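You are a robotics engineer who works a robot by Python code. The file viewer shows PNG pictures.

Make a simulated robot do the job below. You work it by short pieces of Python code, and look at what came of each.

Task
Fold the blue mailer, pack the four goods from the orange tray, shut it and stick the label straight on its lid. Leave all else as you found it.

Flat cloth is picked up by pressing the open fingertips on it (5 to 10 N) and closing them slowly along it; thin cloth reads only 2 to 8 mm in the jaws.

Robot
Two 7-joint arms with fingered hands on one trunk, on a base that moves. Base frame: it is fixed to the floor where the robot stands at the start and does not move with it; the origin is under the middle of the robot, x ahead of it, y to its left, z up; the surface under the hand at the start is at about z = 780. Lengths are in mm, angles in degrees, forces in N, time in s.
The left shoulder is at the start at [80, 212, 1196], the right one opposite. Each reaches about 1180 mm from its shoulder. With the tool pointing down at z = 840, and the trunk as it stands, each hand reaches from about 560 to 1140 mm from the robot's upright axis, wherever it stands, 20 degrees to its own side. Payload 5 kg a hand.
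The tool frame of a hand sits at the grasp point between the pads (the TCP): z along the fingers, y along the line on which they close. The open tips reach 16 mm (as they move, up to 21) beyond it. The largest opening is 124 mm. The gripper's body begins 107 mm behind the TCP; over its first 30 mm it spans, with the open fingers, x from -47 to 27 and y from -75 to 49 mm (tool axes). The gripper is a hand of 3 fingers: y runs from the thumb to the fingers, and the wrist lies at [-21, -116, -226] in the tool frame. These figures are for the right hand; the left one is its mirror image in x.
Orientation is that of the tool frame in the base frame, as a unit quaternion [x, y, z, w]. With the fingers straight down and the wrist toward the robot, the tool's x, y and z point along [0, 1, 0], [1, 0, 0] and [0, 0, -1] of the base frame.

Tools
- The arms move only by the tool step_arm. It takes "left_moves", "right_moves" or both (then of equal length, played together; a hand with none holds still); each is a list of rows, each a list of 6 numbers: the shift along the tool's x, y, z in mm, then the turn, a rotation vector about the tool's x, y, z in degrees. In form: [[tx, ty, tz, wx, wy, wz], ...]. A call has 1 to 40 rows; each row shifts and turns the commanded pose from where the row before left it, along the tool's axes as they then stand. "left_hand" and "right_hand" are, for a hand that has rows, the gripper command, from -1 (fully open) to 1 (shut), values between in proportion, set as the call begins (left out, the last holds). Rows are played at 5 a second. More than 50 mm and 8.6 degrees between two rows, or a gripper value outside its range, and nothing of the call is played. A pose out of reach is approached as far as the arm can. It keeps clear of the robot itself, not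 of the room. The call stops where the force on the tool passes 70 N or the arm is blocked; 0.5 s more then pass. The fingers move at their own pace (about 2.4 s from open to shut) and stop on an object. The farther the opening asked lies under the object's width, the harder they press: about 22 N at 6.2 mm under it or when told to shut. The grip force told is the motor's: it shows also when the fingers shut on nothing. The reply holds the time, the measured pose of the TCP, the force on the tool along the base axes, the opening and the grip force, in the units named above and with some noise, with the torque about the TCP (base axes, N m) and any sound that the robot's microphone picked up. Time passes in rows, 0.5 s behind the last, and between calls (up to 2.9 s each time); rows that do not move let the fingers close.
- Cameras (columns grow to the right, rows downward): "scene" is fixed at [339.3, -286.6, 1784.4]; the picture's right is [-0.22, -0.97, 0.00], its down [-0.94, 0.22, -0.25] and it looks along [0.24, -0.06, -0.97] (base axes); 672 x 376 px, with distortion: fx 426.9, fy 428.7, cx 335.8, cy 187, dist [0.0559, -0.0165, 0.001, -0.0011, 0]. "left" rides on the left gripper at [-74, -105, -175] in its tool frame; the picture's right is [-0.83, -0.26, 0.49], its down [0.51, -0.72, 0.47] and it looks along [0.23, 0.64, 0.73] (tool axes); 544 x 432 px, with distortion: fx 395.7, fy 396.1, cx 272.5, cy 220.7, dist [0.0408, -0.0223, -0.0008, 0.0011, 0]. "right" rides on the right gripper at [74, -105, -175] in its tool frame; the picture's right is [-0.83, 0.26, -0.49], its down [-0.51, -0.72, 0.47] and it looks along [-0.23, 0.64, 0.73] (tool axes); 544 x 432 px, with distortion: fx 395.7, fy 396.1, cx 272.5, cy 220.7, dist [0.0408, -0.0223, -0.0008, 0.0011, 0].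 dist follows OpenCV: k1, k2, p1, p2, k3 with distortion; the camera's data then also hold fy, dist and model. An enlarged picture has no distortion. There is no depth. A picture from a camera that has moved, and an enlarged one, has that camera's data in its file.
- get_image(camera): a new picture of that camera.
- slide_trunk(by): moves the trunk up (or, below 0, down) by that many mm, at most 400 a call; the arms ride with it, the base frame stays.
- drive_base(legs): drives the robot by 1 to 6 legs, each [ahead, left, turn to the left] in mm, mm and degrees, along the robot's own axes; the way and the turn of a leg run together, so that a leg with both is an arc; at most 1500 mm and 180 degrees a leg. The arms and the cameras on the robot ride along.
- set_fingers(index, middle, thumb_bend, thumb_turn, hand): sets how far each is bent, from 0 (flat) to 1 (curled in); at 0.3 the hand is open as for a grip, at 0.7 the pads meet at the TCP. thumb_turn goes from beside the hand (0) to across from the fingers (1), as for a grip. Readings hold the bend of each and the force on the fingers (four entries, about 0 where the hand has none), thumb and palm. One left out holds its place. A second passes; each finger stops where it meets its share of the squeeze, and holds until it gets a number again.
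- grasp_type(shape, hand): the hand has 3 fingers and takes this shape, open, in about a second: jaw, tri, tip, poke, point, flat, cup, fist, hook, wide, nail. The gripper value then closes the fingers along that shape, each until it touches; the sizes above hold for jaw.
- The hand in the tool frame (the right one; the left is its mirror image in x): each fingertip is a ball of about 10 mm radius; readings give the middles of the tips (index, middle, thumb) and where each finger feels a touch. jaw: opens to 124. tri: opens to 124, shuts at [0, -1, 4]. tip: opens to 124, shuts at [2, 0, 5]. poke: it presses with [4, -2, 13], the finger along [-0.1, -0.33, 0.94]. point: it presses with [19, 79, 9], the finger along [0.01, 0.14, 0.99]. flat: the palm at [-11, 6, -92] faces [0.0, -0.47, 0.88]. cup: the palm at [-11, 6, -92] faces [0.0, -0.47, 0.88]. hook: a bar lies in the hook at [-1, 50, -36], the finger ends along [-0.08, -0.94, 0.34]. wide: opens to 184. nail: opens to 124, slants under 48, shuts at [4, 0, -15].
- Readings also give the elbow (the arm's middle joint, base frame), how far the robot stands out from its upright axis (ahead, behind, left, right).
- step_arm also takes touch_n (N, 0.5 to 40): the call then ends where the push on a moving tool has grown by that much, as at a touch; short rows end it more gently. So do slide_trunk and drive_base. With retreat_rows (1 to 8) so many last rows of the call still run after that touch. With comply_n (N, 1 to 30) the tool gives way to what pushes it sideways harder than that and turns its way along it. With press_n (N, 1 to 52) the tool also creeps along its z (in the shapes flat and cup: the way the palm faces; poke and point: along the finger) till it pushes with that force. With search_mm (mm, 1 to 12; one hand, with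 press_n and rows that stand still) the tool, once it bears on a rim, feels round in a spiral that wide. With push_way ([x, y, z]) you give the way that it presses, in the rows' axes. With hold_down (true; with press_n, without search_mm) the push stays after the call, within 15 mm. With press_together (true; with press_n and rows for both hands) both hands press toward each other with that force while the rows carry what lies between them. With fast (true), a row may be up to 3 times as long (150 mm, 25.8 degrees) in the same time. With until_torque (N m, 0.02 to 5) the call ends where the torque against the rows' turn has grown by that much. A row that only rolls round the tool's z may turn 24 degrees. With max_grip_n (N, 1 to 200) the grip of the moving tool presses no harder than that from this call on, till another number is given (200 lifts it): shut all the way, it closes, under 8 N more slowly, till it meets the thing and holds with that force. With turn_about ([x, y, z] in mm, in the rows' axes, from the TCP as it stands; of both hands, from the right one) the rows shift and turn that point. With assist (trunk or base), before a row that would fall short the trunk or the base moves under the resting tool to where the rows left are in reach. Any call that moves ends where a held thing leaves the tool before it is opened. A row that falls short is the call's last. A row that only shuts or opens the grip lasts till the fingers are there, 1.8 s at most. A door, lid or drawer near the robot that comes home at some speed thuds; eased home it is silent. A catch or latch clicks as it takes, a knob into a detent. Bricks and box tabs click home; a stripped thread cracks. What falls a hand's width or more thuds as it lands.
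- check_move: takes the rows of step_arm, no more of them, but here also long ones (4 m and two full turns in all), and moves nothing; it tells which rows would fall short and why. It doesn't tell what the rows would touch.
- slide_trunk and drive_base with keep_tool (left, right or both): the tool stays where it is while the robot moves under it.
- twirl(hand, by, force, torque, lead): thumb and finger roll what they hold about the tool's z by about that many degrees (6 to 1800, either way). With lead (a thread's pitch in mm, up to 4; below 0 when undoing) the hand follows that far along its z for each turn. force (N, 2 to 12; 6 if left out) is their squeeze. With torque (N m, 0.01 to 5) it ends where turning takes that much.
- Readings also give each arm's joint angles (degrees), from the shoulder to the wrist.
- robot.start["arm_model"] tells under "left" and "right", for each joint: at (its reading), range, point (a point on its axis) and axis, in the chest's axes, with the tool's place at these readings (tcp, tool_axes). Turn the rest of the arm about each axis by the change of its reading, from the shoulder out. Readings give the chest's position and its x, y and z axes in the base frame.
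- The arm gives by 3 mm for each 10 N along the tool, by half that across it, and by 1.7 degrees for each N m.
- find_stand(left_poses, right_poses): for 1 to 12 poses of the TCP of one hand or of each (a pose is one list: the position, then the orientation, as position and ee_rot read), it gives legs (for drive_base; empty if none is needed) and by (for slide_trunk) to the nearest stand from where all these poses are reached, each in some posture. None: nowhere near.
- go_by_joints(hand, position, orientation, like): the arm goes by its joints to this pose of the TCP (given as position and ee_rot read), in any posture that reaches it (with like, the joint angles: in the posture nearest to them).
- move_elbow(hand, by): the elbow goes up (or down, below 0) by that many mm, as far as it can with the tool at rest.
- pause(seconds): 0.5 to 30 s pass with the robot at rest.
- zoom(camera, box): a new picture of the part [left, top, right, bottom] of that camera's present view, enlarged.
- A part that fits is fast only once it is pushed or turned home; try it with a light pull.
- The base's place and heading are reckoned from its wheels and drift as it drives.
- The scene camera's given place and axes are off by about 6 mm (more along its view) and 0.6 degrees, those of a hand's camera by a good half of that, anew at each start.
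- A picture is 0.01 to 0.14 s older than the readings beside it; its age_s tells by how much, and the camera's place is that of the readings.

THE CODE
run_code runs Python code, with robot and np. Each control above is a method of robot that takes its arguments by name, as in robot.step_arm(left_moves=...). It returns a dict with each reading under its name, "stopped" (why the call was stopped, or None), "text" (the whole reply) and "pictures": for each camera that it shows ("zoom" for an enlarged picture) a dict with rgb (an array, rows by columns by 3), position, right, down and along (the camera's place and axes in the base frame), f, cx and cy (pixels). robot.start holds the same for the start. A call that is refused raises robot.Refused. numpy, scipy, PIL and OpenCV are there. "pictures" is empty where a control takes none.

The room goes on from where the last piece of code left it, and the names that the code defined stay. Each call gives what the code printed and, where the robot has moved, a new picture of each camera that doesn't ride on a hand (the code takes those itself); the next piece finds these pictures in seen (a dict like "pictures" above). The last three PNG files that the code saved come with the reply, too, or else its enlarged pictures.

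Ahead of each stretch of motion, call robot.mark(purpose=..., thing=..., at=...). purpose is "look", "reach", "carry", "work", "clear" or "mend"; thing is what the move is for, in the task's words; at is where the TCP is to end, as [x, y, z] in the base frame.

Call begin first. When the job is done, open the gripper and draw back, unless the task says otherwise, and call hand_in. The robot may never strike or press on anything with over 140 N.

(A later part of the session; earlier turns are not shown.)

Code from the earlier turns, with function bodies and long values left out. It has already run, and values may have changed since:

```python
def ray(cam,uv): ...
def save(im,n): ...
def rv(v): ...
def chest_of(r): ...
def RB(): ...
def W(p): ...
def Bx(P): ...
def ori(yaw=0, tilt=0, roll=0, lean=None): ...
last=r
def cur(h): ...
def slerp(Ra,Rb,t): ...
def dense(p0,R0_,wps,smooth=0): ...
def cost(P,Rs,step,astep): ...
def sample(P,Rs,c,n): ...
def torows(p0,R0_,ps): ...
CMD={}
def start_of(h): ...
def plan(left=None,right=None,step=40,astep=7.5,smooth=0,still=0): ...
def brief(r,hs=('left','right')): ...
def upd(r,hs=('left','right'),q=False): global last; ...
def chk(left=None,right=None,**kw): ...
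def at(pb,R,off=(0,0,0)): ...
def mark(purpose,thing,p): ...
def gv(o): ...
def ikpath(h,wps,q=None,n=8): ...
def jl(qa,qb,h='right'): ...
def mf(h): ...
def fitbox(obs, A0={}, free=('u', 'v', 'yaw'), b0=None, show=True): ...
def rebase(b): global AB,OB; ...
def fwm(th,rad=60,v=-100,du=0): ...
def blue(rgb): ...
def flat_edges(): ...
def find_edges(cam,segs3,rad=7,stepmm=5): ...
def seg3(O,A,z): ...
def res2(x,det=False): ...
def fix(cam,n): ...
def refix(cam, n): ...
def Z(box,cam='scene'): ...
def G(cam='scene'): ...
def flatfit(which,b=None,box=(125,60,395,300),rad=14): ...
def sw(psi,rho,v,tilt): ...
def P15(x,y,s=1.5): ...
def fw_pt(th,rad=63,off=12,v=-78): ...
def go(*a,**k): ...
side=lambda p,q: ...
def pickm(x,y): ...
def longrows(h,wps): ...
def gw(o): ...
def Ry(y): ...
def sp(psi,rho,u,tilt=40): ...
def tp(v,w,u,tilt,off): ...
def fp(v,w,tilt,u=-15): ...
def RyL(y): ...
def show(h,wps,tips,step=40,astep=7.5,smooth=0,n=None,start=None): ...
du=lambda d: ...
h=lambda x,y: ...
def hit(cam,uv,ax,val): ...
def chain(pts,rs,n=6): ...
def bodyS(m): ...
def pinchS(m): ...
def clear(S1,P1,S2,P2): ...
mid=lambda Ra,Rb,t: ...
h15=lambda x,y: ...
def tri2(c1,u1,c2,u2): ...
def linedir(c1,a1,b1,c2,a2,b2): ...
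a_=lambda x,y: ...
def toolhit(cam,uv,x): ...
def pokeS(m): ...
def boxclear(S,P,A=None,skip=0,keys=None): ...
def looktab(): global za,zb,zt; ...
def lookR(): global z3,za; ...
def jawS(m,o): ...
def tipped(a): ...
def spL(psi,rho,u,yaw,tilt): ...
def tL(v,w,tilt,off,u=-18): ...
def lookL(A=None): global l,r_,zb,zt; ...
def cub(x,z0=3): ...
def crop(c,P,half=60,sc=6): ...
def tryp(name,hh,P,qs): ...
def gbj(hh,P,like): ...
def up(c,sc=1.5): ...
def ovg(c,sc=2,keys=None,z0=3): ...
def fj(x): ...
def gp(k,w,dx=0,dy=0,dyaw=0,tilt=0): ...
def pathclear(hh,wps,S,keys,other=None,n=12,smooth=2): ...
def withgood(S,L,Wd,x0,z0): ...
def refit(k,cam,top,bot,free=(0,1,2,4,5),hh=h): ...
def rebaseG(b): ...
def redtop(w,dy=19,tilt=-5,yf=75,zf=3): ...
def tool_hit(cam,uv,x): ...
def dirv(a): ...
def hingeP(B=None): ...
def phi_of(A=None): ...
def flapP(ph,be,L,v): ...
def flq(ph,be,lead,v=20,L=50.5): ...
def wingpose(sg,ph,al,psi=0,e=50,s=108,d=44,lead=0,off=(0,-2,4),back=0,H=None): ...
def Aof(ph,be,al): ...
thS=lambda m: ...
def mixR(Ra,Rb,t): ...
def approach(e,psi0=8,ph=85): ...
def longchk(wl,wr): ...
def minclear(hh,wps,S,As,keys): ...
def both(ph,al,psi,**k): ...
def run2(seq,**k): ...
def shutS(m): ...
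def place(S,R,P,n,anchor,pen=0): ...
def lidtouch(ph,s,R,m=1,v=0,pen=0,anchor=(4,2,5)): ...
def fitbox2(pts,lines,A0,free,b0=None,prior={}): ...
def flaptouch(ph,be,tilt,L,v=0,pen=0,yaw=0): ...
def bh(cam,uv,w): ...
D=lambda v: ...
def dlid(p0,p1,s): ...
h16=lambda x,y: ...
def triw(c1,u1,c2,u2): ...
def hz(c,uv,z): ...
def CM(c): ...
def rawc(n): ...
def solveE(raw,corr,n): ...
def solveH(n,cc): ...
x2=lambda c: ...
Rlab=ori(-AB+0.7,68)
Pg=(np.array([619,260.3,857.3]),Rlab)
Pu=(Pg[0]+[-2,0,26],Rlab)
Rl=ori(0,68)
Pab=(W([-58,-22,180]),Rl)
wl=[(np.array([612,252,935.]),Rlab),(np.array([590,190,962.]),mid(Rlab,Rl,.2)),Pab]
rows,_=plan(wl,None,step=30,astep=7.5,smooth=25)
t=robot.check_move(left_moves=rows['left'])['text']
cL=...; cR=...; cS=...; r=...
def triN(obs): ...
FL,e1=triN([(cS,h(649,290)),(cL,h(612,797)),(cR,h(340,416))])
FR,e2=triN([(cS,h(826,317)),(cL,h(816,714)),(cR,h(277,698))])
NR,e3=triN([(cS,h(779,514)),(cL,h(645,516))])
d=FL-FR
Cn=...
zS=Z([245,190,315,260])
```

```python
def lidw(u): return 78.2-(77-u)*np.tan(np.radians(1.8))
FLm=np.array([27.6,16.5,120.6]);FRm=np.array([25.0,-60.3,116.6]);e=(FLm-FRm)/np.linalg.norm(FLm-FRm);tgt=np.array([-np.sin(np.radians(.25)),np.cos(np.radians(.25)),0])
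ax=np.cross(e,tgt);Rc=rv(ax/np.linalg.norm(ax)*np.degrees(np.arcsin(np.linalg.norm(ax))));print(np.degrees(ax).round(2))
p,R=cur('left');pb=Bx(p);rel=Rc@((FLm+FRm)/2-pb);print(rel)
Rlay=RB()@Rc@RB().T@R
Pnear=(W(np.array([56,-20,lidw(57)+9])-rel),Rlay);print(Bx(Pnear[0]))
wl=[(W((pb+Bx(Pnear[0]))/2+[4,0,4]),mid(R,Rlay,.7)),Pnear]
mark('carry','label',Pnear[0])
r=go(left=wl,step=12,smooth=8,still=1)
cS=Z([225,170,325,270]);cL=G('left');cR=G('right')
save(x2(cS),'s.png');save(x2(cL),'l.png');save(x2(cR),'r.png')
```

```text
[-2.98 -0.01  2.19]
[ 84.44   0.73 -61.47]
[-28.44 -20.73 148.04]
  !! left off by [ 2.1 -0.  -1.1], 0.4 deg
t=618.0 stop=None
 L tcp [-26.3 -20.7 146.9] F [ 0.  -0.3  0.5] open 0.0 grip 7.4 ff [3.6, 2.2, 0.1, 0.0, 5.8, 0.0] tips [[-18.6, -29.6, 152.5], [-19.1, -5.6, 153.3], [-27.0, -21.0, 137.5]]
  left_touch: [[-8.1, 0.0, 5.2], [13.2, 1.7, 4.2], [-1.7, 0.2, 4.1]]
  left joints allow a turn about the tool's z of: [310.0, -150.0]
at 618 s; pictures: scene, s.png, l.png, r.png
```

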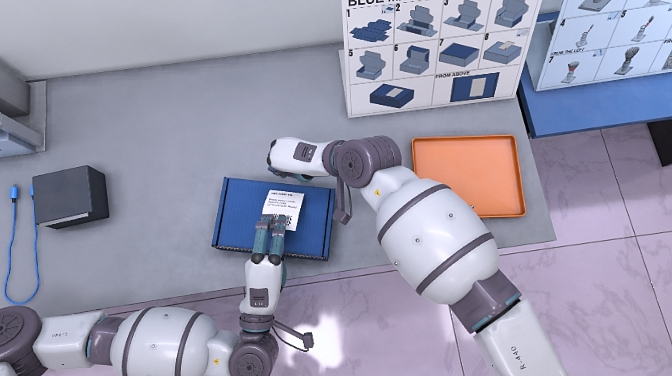

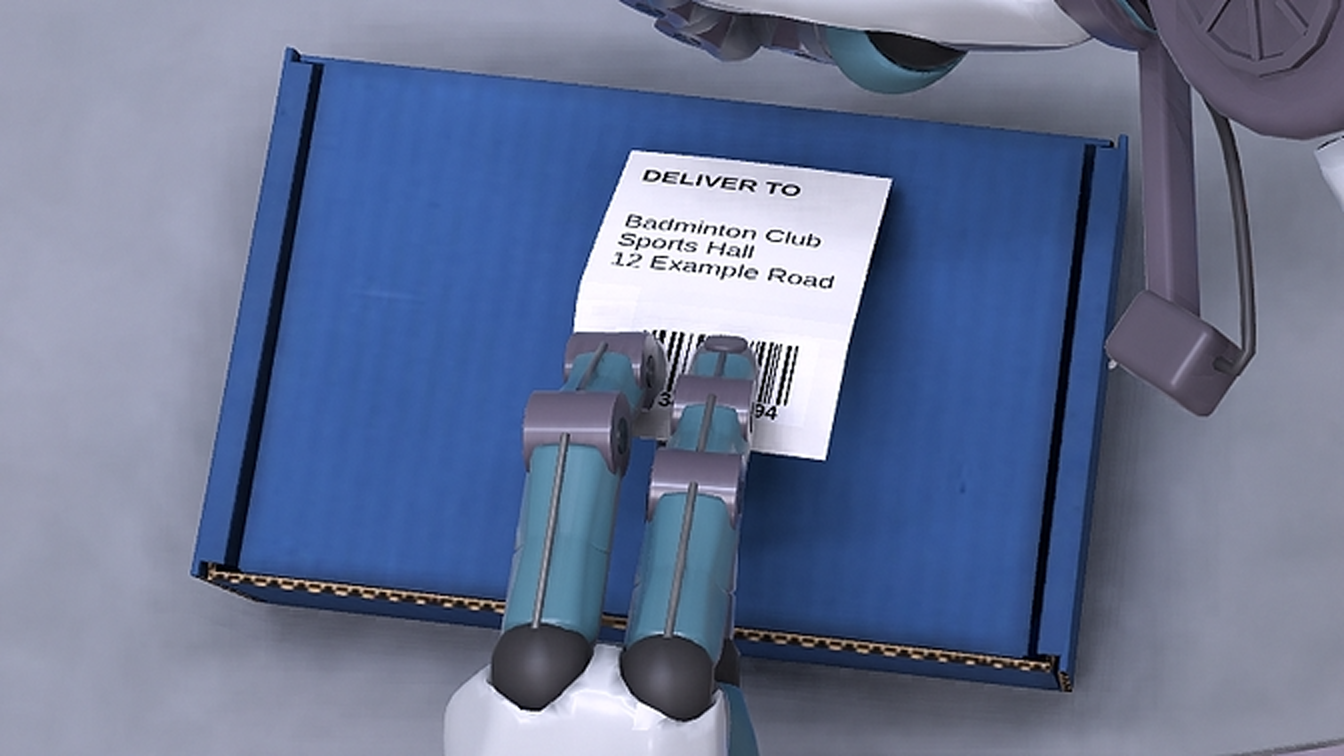

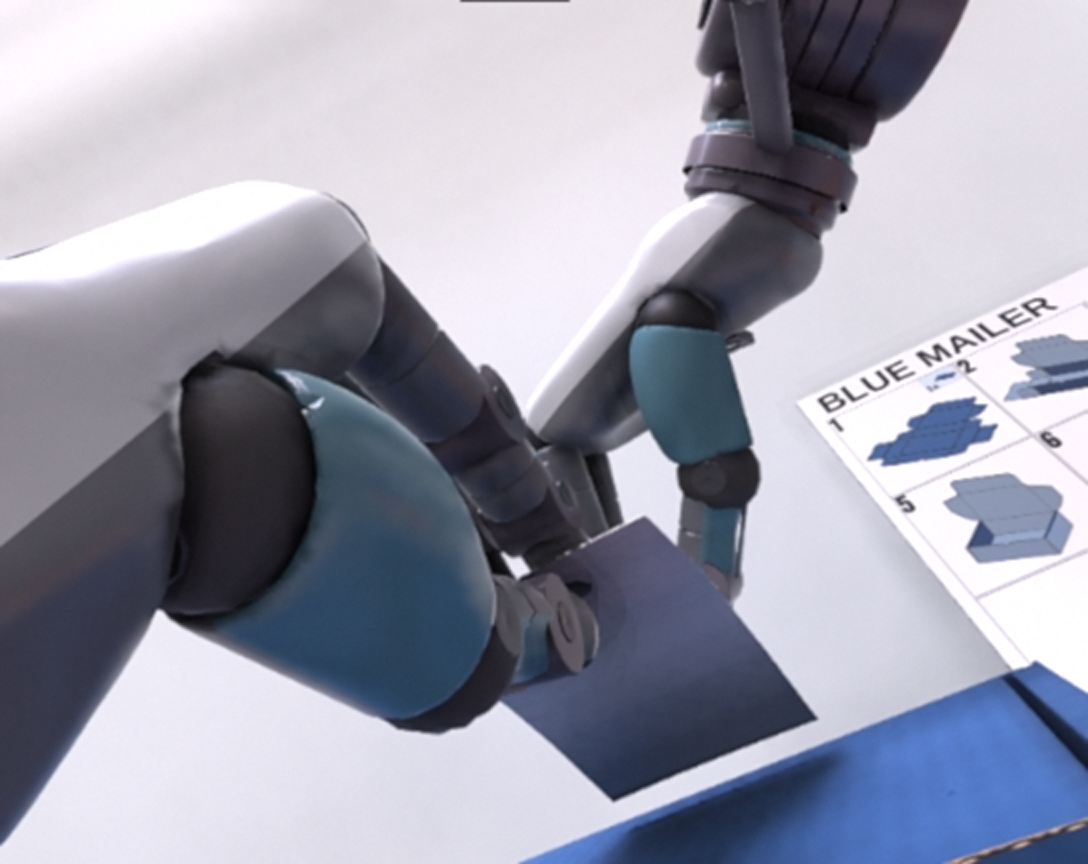

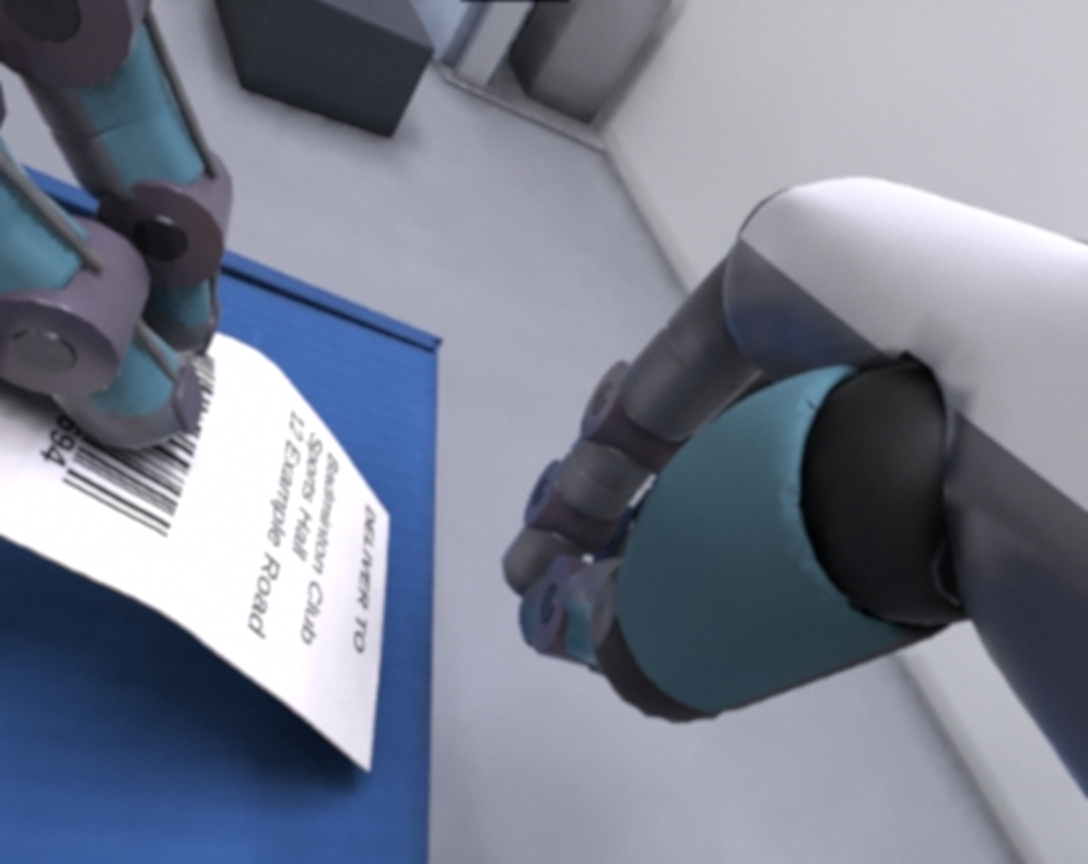

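```python
FL,e1=triN([(cS,h(630,150)),(cL,h(613,799)),(cR,h(390,516))]);FR,e2=triN([(cS,h(893,178)),(cL,h(817,719)),(cR,h(369,771))]);NR,e3=triN([(cS,h(826,460)),(cL,h(645,517))])
print(FL,e1,FR,e2,NR,e3);d=FL-FR;print(np.linalg.norm(d),np.linalg.norm(FR-NR),'yaw',np.degrees(np.arctan2(-d[0],d[1])),'roll',np.degrees(np.arcsin(d[2]/np.linalg.norm(d))))
a,b_=hit(cS,h(630,150),2,85),hit(cS,h(893,178),2,85);print(a,b_,np.degrees(np.arctan2(-(a-b_)[0],(a-b_)[1])))
Cn={k:hit(cS,h(*p),2,w) for k,p,w in[('BL',(288,47),78.5),('BR',(1128,136),78.5),('FL',(192,573),78.5),('FR',(1073,672),78.5),('hL',(324,61),78),('hR',(1085,143),78)]};print(Cn)
for a,b_ in(('BR','BL'),('FR','FL'),('hR','hL')): d_=Cn[b_]-Cn[a];print(np.degrees(np.arctan2(-d_[0],d_[1])))
for a,b_ in(('FL','BL'),('FR','BR')): d_=Cn[b_]-Cn[a];print(np.degrees(np.arctan2(d_[1],d_[0])))
print(Bx(CMD['left'][0]) if 'left' in CMD else None,Bx(cur('left')[0]))
Rpr=ori(74,12,lean=[0,-10,0]);Rb=RB().T@Rpr
NAIL=np.array([[8,6,14.7],[-14.8,.5,13.4],[0,0,11.5]]);print((NAIL@Rb.T).round(1))
PL=(W([-32,-20.7,119]),Rlay);PR=(W(np.array([47,-20,lidw(47)+3])-Rb@NAIL[0]),Rpr)
print(Bx(PR[0]),clear(thS(-1),PL,thS(1),PR),boxclear(thS(-1),PL,keys=['Lid','F']))
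ch=chest_of(last);tryp('press','right',PR,[last['right_joint angles']]);tryp('end','right',(PR[0]+D([-100,0,-3]),Rpr),[last['right_joint angles']])
```

```text
[57.58 17.82 85.79] [1.6, 1.2, 2.3] [ 57.61 -59.17  85.35] [1.3, 1.6, 2.3] [-36.81 -58.11 151.72] [0.5, 0.5]
76.99466574857972 115.4189376538874 yaw 0.024198711247104387 roll 0.33167012487841196
[56.2 18.3 85. ] [ 56.3 -58.8  85. ] 0.07431355043378839
{'BL': array([ 77.5, 124.8,  78.5]), 'BR': array([  78. , -124.9,   78.5]), 'FL': array([-78.5, 124.4,  78.5]), 'FR': array([ -78.1, -127.1,   78.5]), 'hL': array([ 74.6, 113.6,  78. ]), 'hR': array([  74.7, -112.6,   78. ])}
0.11472908076735447
0.09112641145483623
0.025329697515670664
0.14691193319883686
0.8074463177899973
[-28.44 -20.73 148.04] [-26.3  -20.73 146.95]
[[ -2.9  10.8 -13.8]
 [ 17.2  -0.9 -10.2]
 [  2.6   2.3 -11. ]]
[ 49.87 -30.78  94.1 ] (np.float64(44.6), array([-8., 10.,  4.]), array([  0., -38., -54.])) {'F': (7, 44), 'Lid': (10, 41)}
press      [ 120.   44. -105.   94.  -59.   27.  127.] 0.0 elbow [-316. -485.  404.] wrist [  -8. -191.  284.]
end        [ 126.   51. -115.  111.  -73.   19.  144.] 0.0 elbow [-356. -523.  436.] wrist [-108. -191.  281.]
at 618 s; pictures: none, as the robot has not moved
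```

```python
nail=lambda u,v,dz:(W(np.array([u,v,lidw(u)+2.5+dz])-Rb@NAIL[0]),Rpr)
wl=[(W([-27.8,-20.5,140]),Rlay),(W([-30.5,-20.5,130]),Rlay),(W([-33,-20.5,120]),Rlay)]
pr,Rr=start_of('right')
wr_=[(W([66,-29,118]),mid(Rr,Rpr,.7)),nail(48,-20,16)]
rows,_=plan(wl,wr_,step=5,astep=4,smooth=4);t=robot.check_move(**{k+'_moves':v for k,v in rows.items()})['text'];print(len(rows['left']),t)
if 'short' not in t:
    mark('carry','label',wl[-1][0])
    r=go(left=wl,right=wr_,step=6,astep=4,smooth=4,still=1)
    cS=Z([225,170,325,270]);cL=G('left');cR=G('right')
    save(x2(cS),'s.png');save(x2(cL),'l.png');save(x2(cR),'r.png')
```

```text
9 every row is in reach
left fingertips at the last pose, as now bent (base frame): [[508.0, -201.0, 906.0], [516.0, -178.0, 906.0], [503.0, -191.0, 891.0]]
right fingertips at the last pose, as now bent (base frame): [[576.0, -214.0, 887.0], [592.0, -231.0, 891.0], [577.0, -227.0, 889.0]]
  !! left off by [ 2.9 -1.  -0.1], 0.4 deg
t=620.1 stop=None
 L tcp [-30.1 -21.5 119.9] F [ 0.1 -0.3  0.5] open 0.0 grip 7.1 ff [3.5, 2.2, 0.0, 0.0, 5.9, 0.0] tips [[-22.4, -30.3, 125.4], [-23.2, -6.2, 124.2], [-30.8, -21.8, 110.4]]
 R tcp [ 50.2 -30.9 110.4] F [ 0.6 -0.6  0.3] open 0.0 grip 22.1 ff [0.0, 0.1, 0.0, 0.1, 0.1, 0.0] tips [[45.6, -19.6, 106.2], [65.8, -31.3, 109.9], [50.6, -31.9, 108.3]]
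  left_touch: [[-8.7, 0.5, 4.8], [12.1, 1.2, 4.5], [-1.3, -0.5, 3.8]]
  left joints allow a turn about the tool's z of: [310.0, -150.0]
  right joints allow a turn about the tool's z of: [10.0, -360.0]
at 620 s; pictures: scene, s.png, l.png, r.png
```

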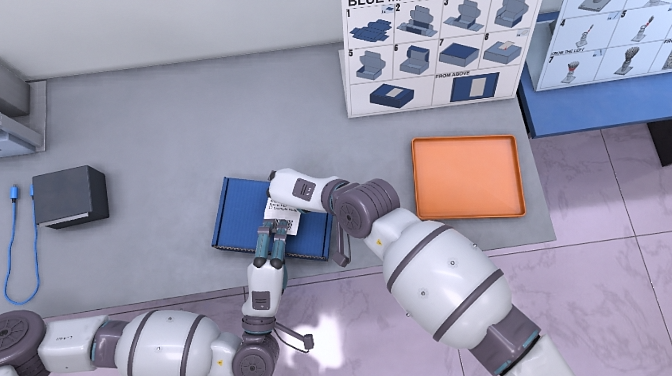

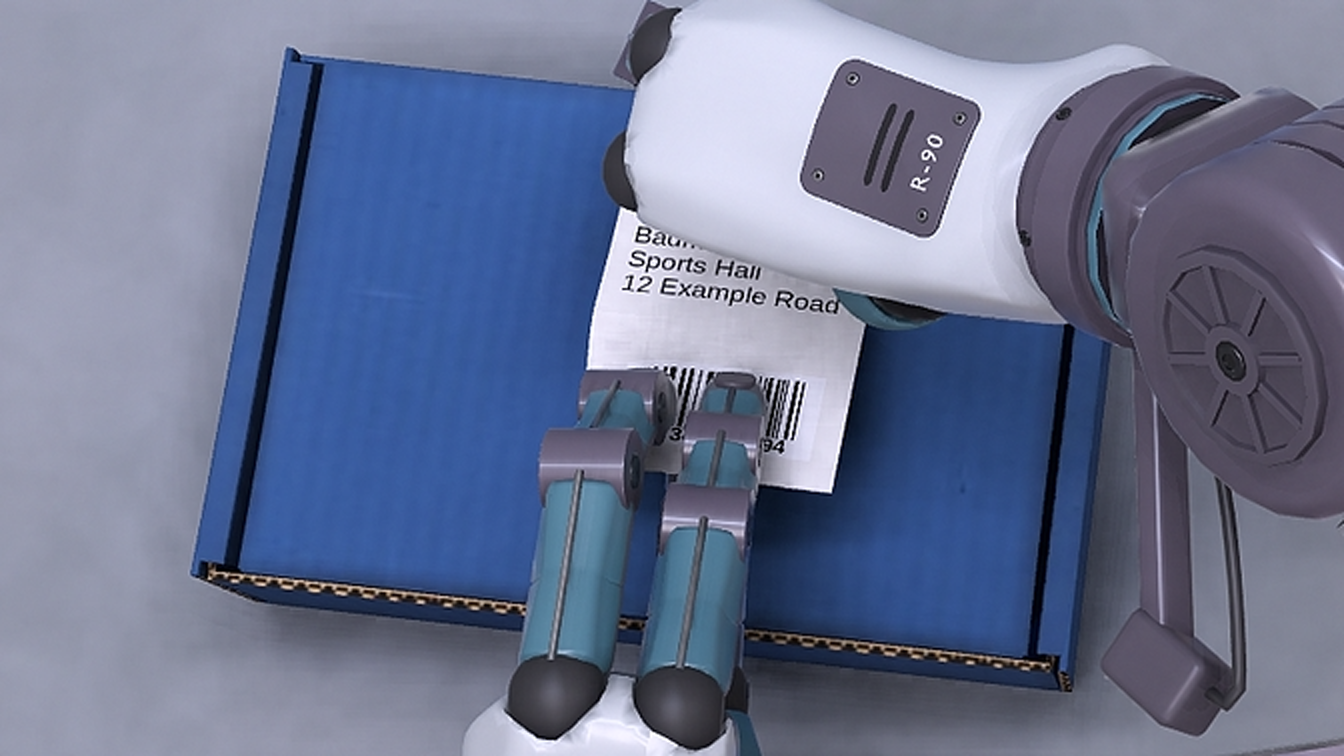

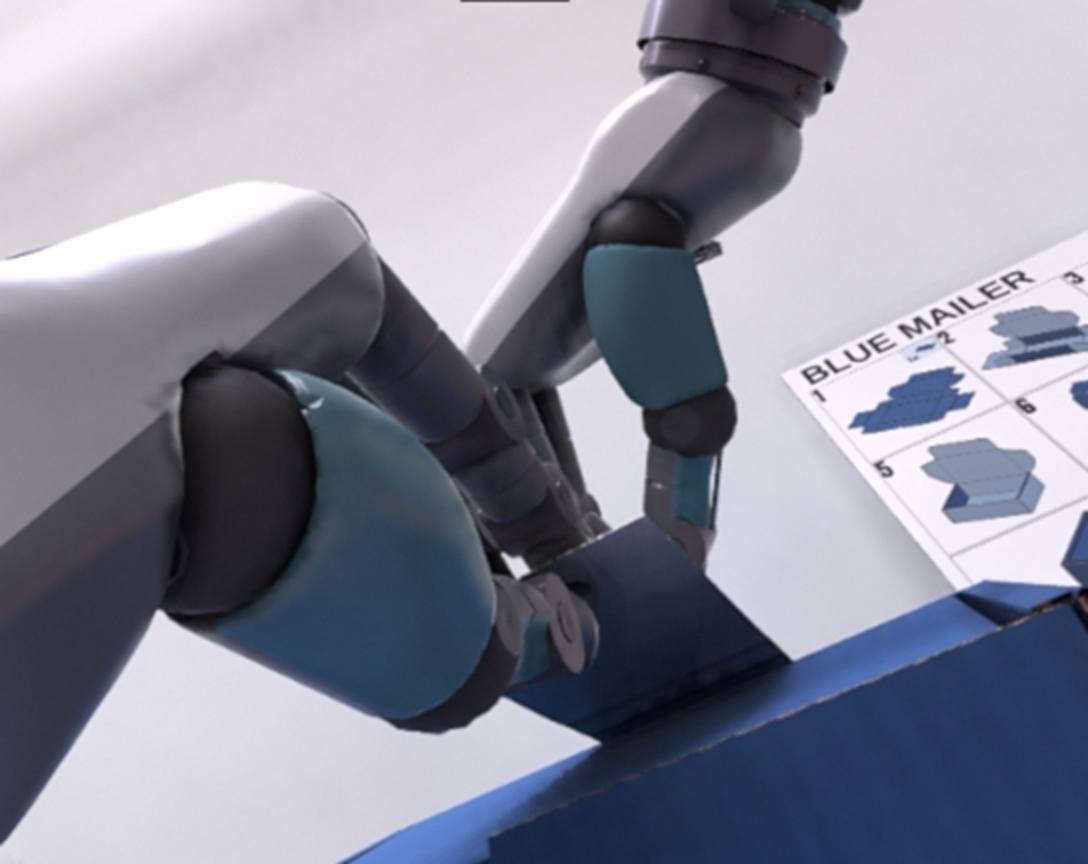

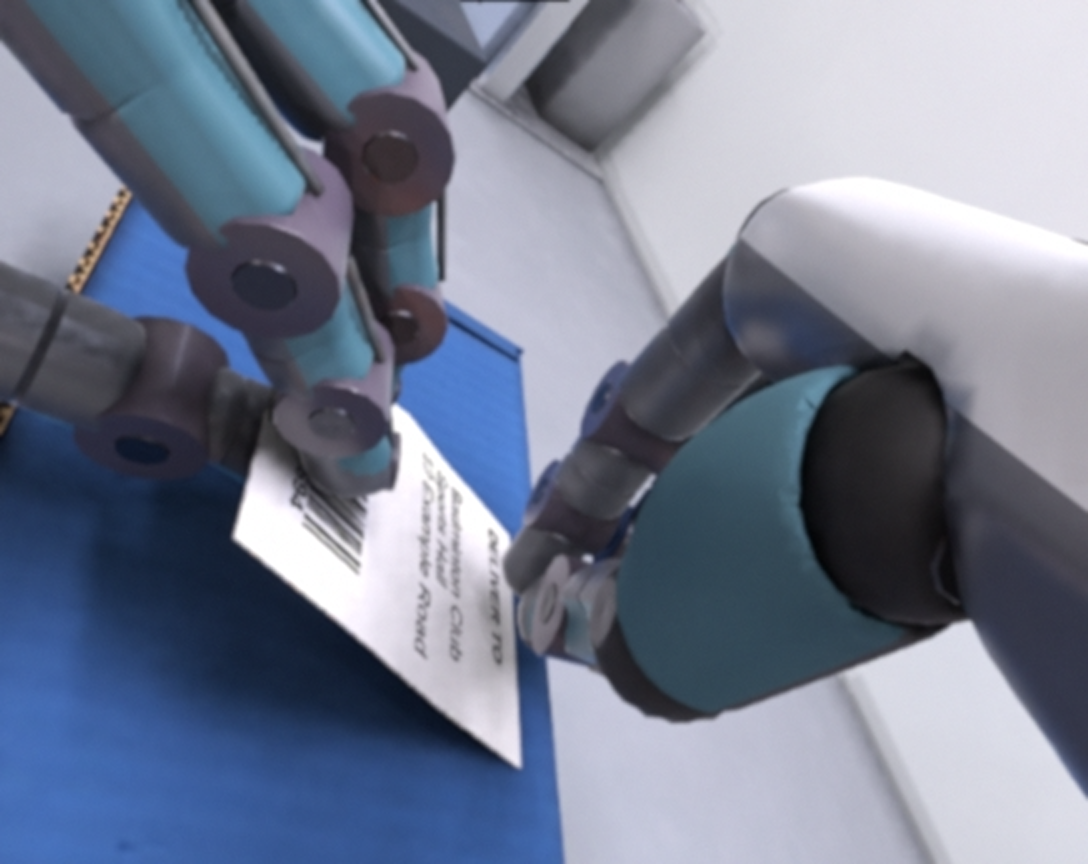

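```python
zR=Z([220,280,310,400],'right');save(x2(zR),'r.png')
a=hit(cR,h(521,768),2,78);b_=hit(cR,h(515,650),2,78);c1=hit(cR,h(523,362),2,78);c2=hit(cR,h(563,860),2,78)
print(a,b_,c1,c2,np.degrees(np.arctan2(-(c1-c2)[0],(c1-c2)[1])))
print(triN([(cS,h(832,492)),(cL,h(645,518)),(cR,h(233,539))]),triN([(cL,h(792,663)),(cR,h(521,768))]))
```

```text
[ 65.1 -61.5  78. ] [ 65.3 -26.7  78. ] [ 78.9 114.8  78. ] [ 78.  -82.2  78. ] -0.2617555472716417
(array([-40.45, -57.75, 123.33]), [0.8, 1.7, 1.7]) (array([ 68.17, -57.54,  75.19]), [2.2, 2.2])
at 620 s; pictures: r.png
```

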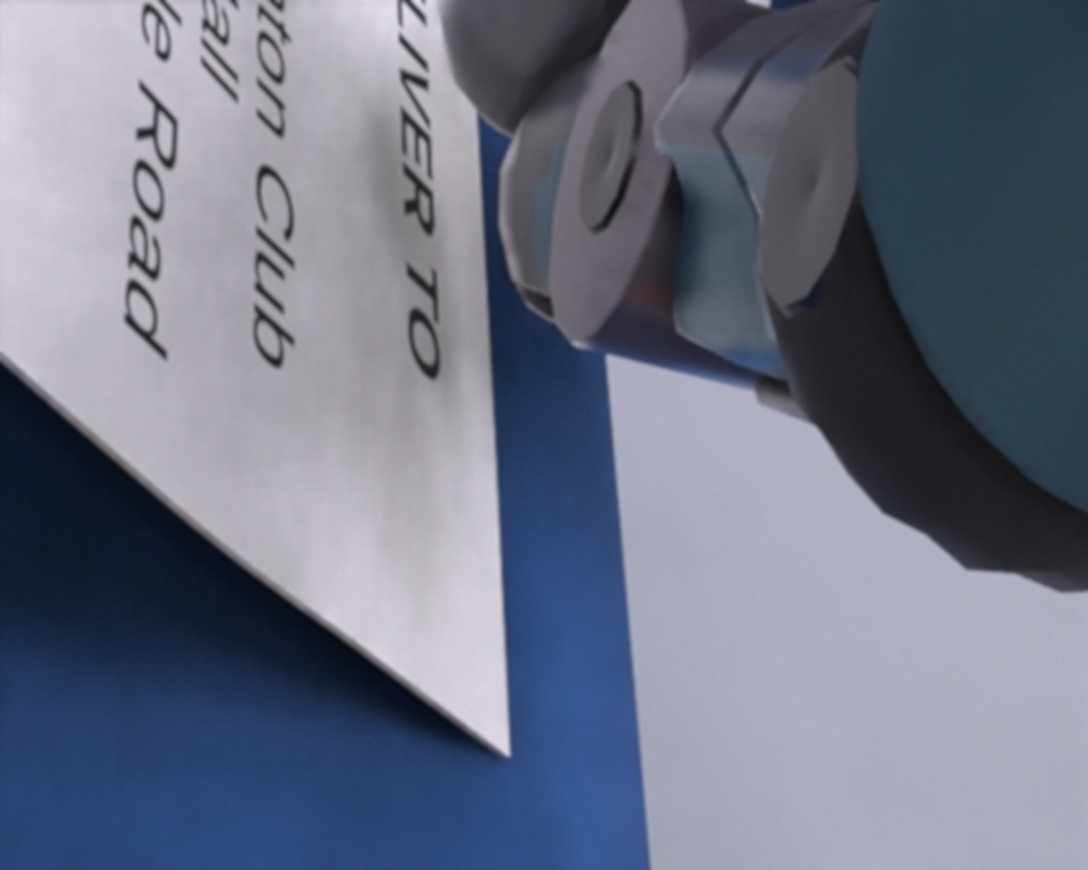

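```python
pl,_=start_of('left');pr,_=start_of('right');print(Bx(pl),Bx(pr))
CMD.pop('left',None);pl,Rl_=start_of('left')
Lr=torows(pl,Rl_,[(pl+D([-2.5,.4,0]),Rl_),(pl+D([-5,.8,-.5]),Rl_)])+[[0]*6]*7
seq=[nail(49.5,-20,13),nail(50.5,-20,10),nail(51,-20,7),nail(51,-20,4),nail(51,-20,1),nail(51,-20,-1.5),nail(51,-20,-3.5)]
Rr_=torows(*start_of('right'),seq)+[[0]*6]*2
mark('work','label',seq[-1][0])
r=robot.step_arm(left_moves=Lr,right_moves=Rr_);upd(r);CMD['right']=seq[-1];CMD['left']=(pl+D([-5,.8,-.5]),Rl_)
print([(k,(RB().T@np.array(r[k])).round(1)) for k in r if 'mean' in k])
cS=Z([225,170,325,270]);cL=G('left');cR=G('right')
save(x2(cS),'s.png');save(x2(cL),'l.png');save(x2(cR),'r.png')
```

```text
[-33.  -20.5 120. ] [ 50.87 -30.78 109.63]
t=622.2 stop=None
 L tcp [-36.1 -20.8 119.4] F [ 0.3 -0.1 -0.3] open 0.0 grip 6.9 ff [3.3, 1.9, 0.1, 0.1, 5.9, 0.0] tips [[-28.4, -29.6, 124.8], [-30.2, -4.6, 123.9], [-36.9, -21.0, 109.9]]
 R tcp [ 53.9 -30.4  92.6] F [0.9 0.4 5. ] open 0.0 grip 21.7 ff [0.0, 0.0, 0.1, 0.1, 0.1, 0.1] tips [[48.3, -18.5, 88.8], [70.6, -30.3, 92.6], [54.4, -31.5, 90.6]]
  left_mean force: [0.87, -0.41, -0.7]
  left_touch: [[-9.1, 0.5, 3.2], [12.7, 1.0, 3.4], [-0.6, -0.4, 4.1]]
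  right_mean force: [-0.98, 0.08, 4.6]
  left joints allow a turn about the tool's z of: [310.0, -150.0]
  right joints allow a turn about the tool's z of: [10.0, -360.0]
[('left_mean force', array([ 1. , -0.1, -0.7])), ('right_mean force', array([-1. , -0.2,  4.6]))]
at 622 s; pictures: scene, s.png, l.png, r.png
```

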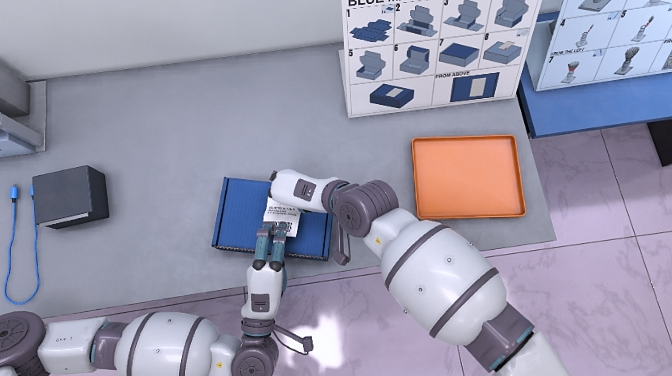

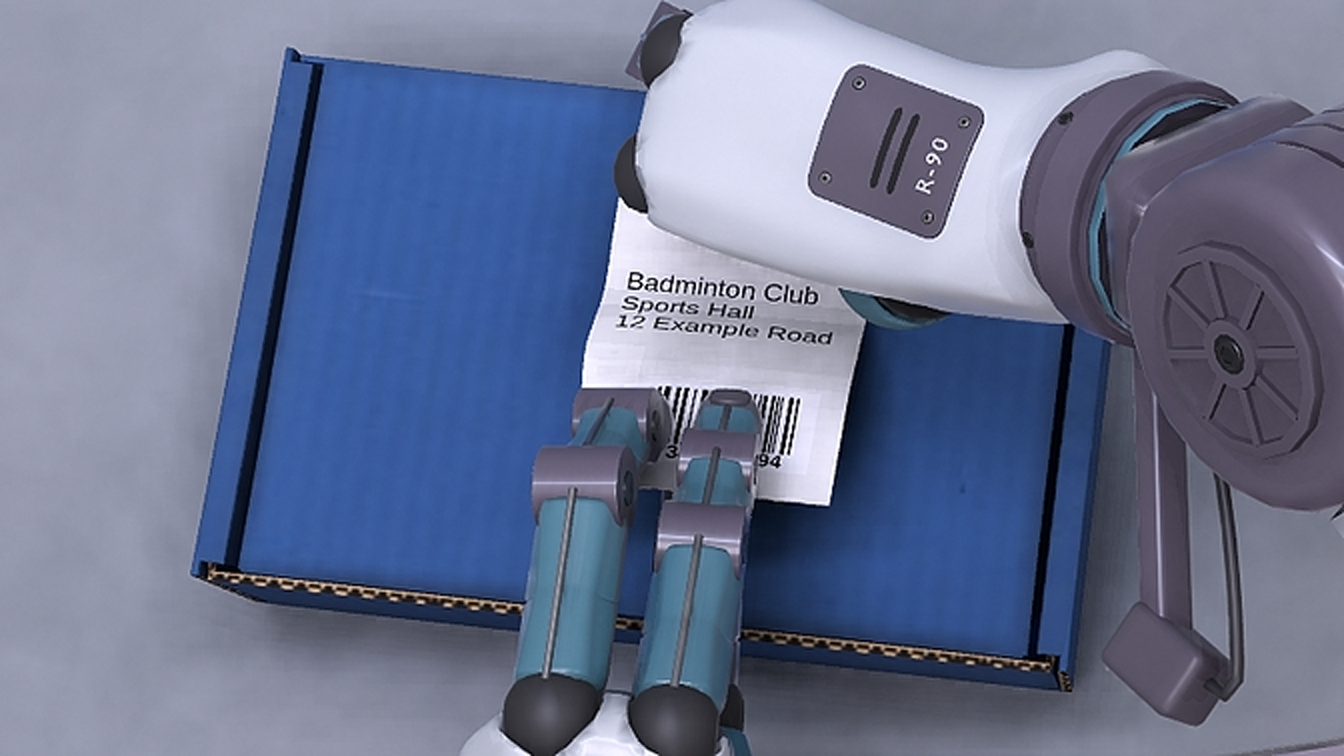

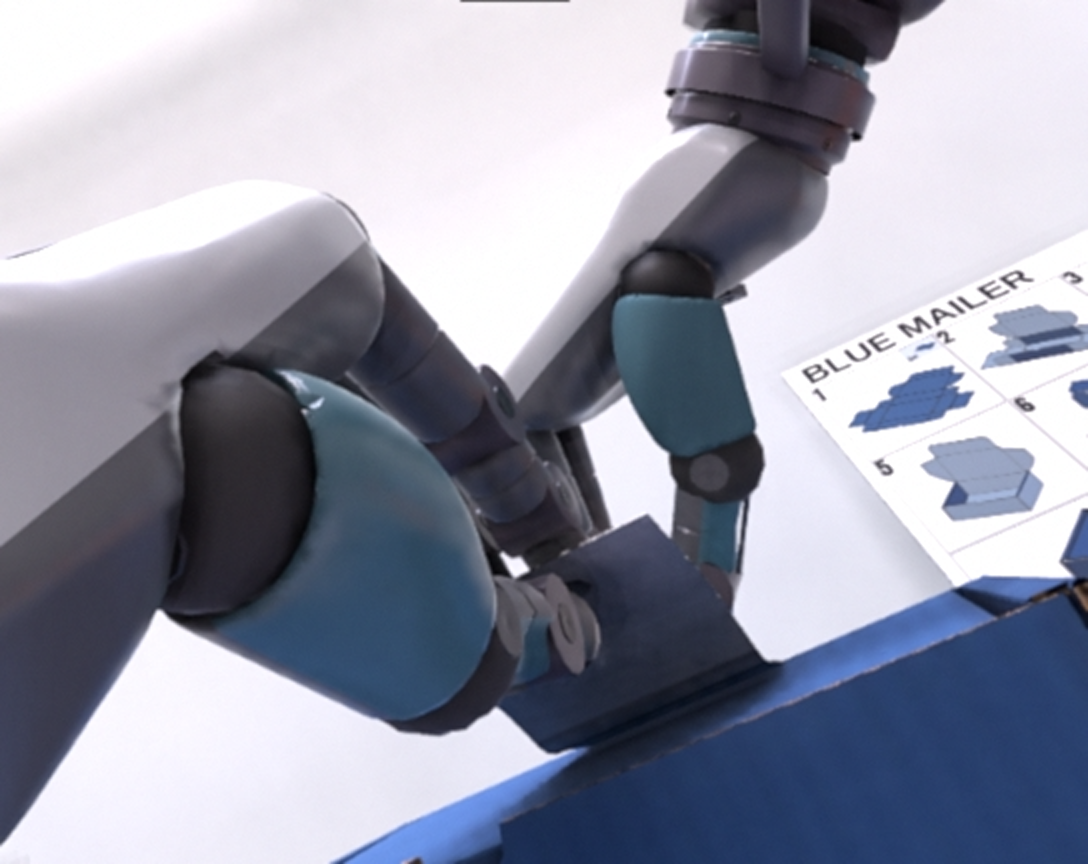

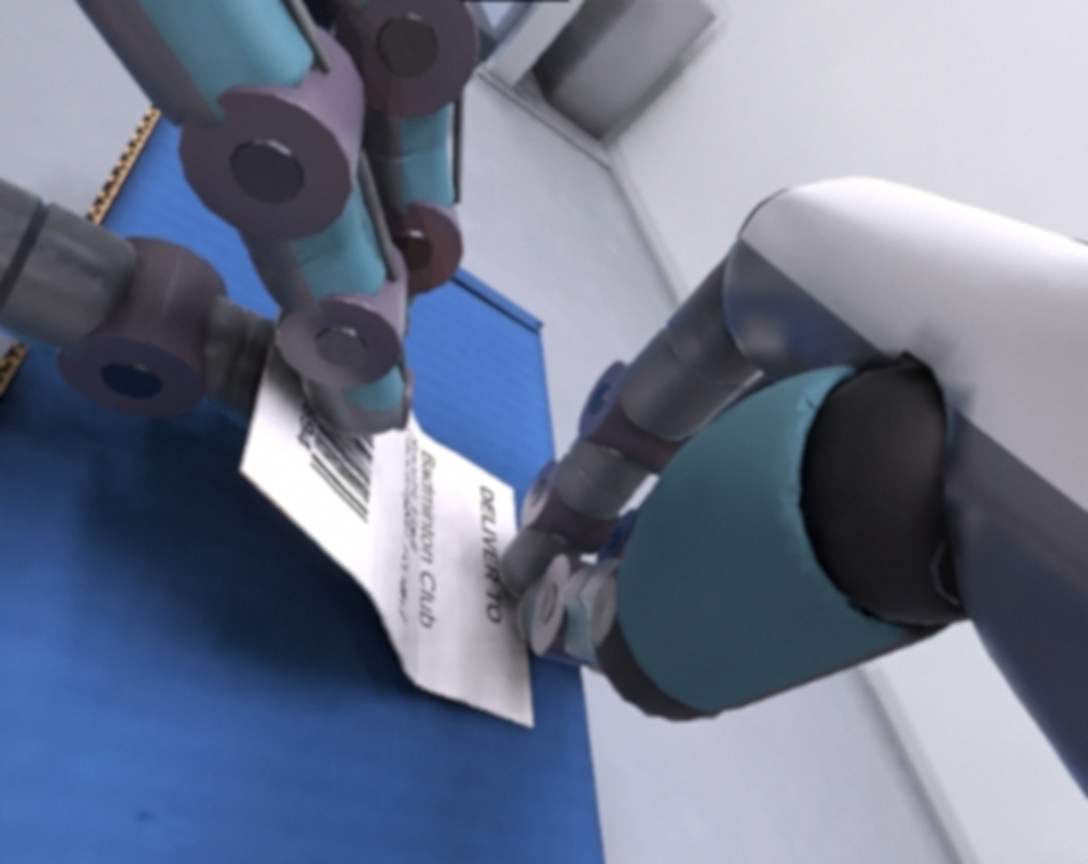

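```python
a=hit(cR,h(533,727),2,78);b_=hit(cR,h(514,488),2,78);c1=hit(cR,h(544,335),2,78);c2=hit(cR,h(603,860),2,78)
ang=lambda p,q:round(float(np.degrees(np.arctan2(-(p-q)[0],(p-q)[1]))),2)
print(a,b_,c1,c2,ang(b_,a),ang(c1,c2))
if abs(ang(b_,a)-ang(c1,c2))<2:
    pl,Rl_=CMD['left']
    wl=[(pl+D([-1,0,1.5]),Rl_),(pl+D([-3,0,2.5]),Rl_)]
    mark('clear','label',pl+D([-110,70,20]))
    rows=torows(pl,Rl_,wl+[(pl+D(d_),Rl_) for d_ in([-9,0,3],[-19,0,3],[-33,2,4],[-52,10,7],[-74,26,11],[-95,48,16],[-110,70,20])])
    t=robot.check_move(left_moves=rows)['text'];print(t)
    if 'short' not in t:
        r=robot.step_arm(left_moves=rows,left_hand=0.84);upd(r);CMD.pop('left',None)
        cS=Z([225,170,325,270]);cL=G('left');cR=G('right')
        save(x2(cS),'s.png');save(x2(cL),'l.png');save(x2(cR),'r.png')
```

```text
[ 57.2 -59.4  78. ] [56.1 18.4 78. ] [ 78.7 113.3  78. ] [ 77.1 -87.   78. ] 0.81 -0.46
every row is in reach
left fingertips at the last pose, as now bent (base frame): [[423.0, -96.0, 925.0], [430.0, -72.0, 926.0], [418.0, -86.0, 911.0]]
t=625.1 stop=None
 L tcp [-144.7   49.4  140.1] F [ 0.8 -0.8 -0.5] open 16.6 grip 0.1 ff [0.0, 0.1, 0.0, 0.0, 0.9, 0.0] tips [[-133.7, 41.5, 154.6], [-136.6, 67.0, 152.6], [-148.8, 48.7, 122.1]]
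 R tcp [ 52.  -30.9  93.8] F [-0.2 -0.8  4.8] open 0.0 grip 22.1 ff [0.0, 0.0, 0.1, 0.0, 0.0, 0.0] tips [[45.1, -18.0, 89.5], [67.1, -31.2, 94.1], [53.3, -31.3, 92.4]]
  left_touch: [None, None, [-0.7, -7.8, 3.7]]
  left joints allow a turn about the tool's z of: [300.0, -160.0]
at 625 s; pictures: scene, s.png, l.png, r.png
```

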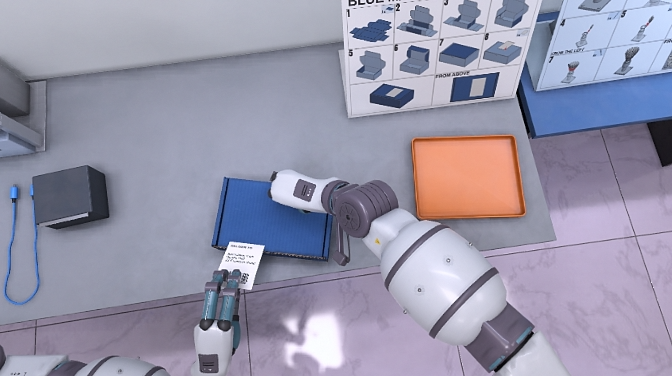

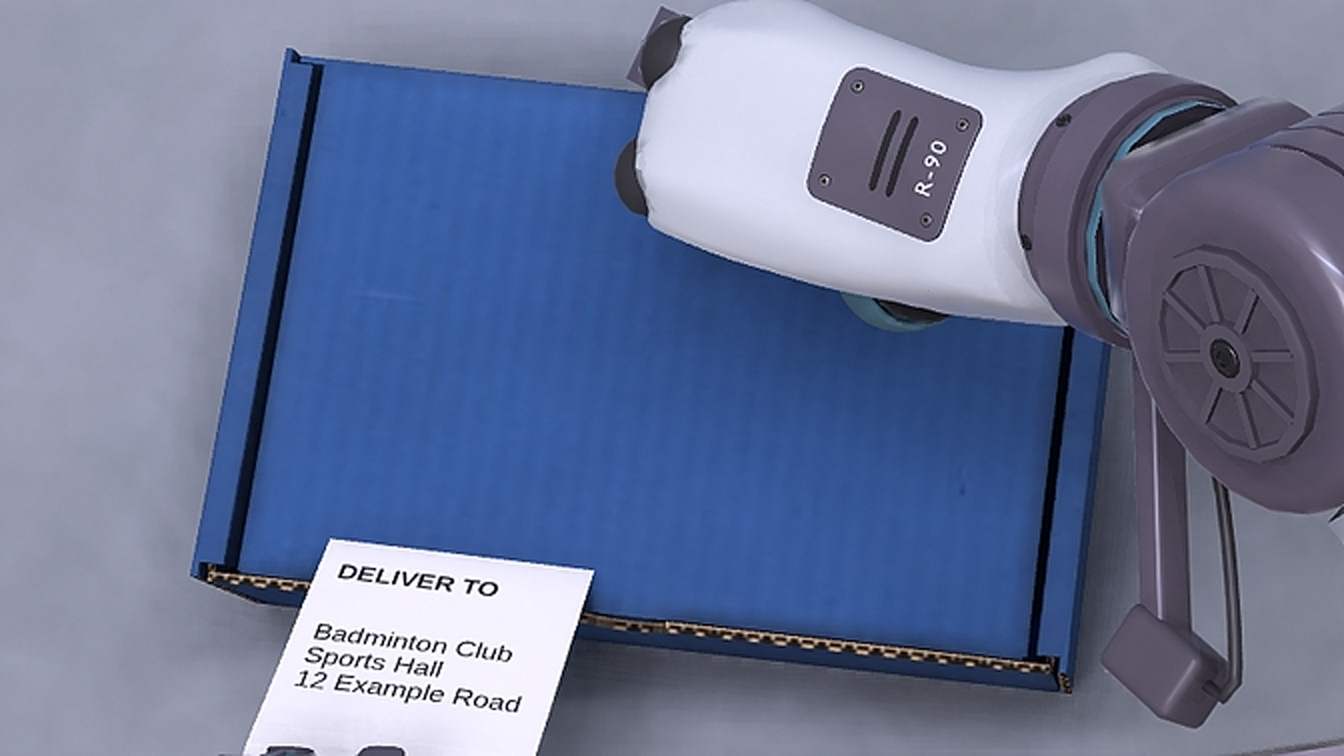

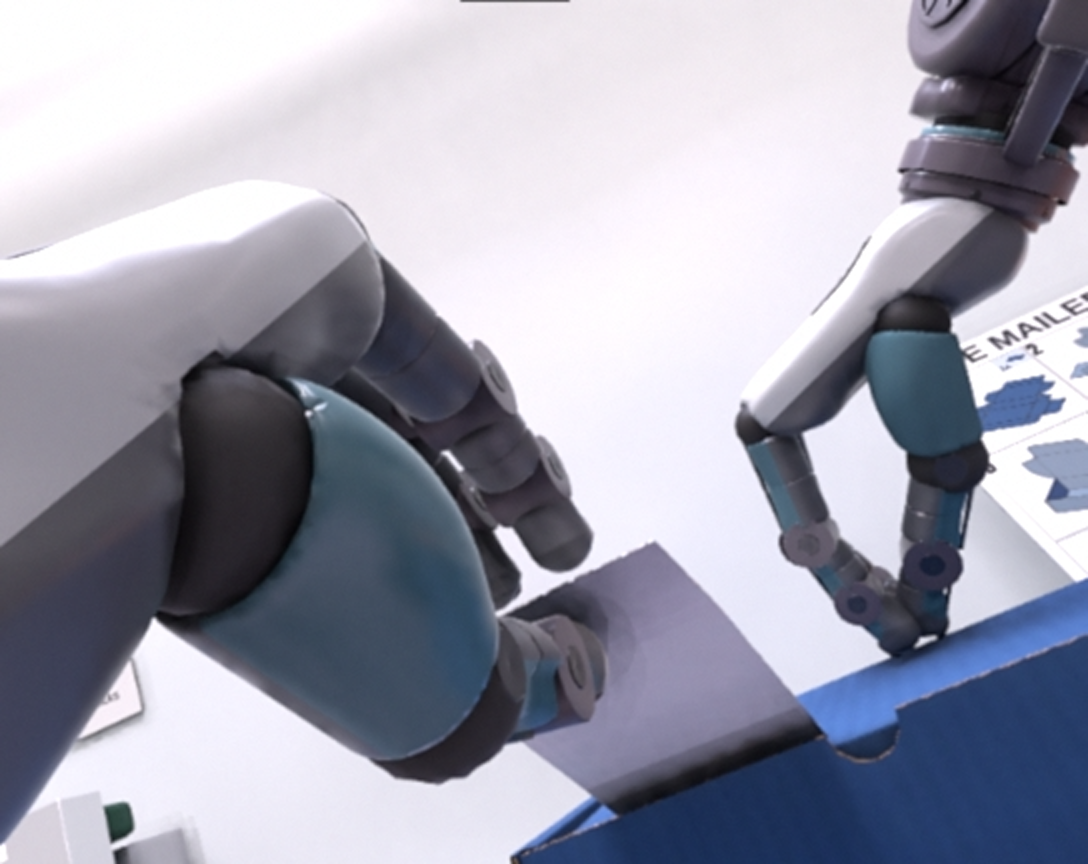

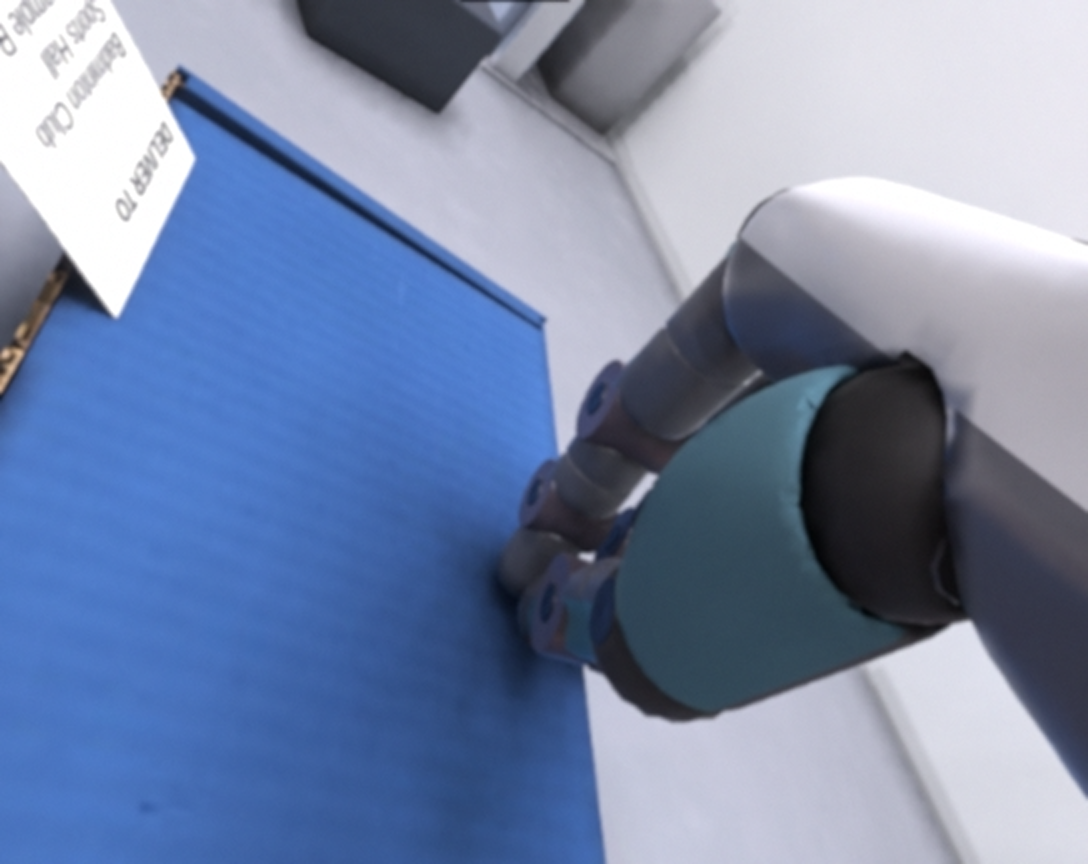

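```python
pl,Rl_=cur('left');pr,Rr=CMD['right']
Rp2=ori(74,12)
Ph=(W([50,-27,132]),Rp2)
mark('mend','label',pl)
r=go(left=[(pl,Rl_)],right=[(pr+D([0,0,12]),Rr),Ph],step=12,astep=4,smooth=4,still=2,left_hand=1.0,max_grip_n=5)
print(r['left_fingertips'],r['right_fingertips'],r['right_finger_force'])
cS=Z([200,215,300,315]);cL=G('left');cR=G('right')
save(x2(cS),'s.png');save(x2(cL),'l.png');save(x2(cR),'r.png')
```

```text
t=627.7 stop=None
 L tcp [-145.2   50.4  139.9] F [ 0.6 -0.3 -0.3] open 1.2 grip 5.2 ff [2.0, 0.7, 0.1, 0.0, 1.8, 0.1] tips [[-140.8, 43.2, 140.9], [-140.5, 67.2, 144.3], [-147.5, 48.9, 125.9]]
 R tcp [ 49.4 -26.4 132.2] F [-0.3  0.5  0.1] open 0.0 grip 4.7 ff [0.0, 0.0, 0.0, 0.1, 0.0, 0.0] tips [[44.2, -13.7, 128.9], [65.2, -25.4, 129.3], [49.3, -28.2, 128.9]]
  left_mean force: [0.15, -0.02, -0.04]
  left_touch: [[-7.1, -6.1, 3.0], [11.4, -2.4, 3.0], [-2.1, -4.9, 4.1]]
  right_mean force: [-0.14, 0.1, 0.03]
  left joints allow a turn about the tool's z of: [300.0, -160.0]
  right joints allow a turn about the tool's z of: [30.0, -320.0]
[[-7.4, 2.1, 3.5], [16.4, 6.8, 3.1], [-0.7, -13.9, 2.9]] [[8.4, 9.9, 5.5], [-15.0, 4.5, 4.0], [-0.4, -2.4, 2.9]] 4.7
at 628 s; pictures: scene, s.png, l.png, r.png
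```

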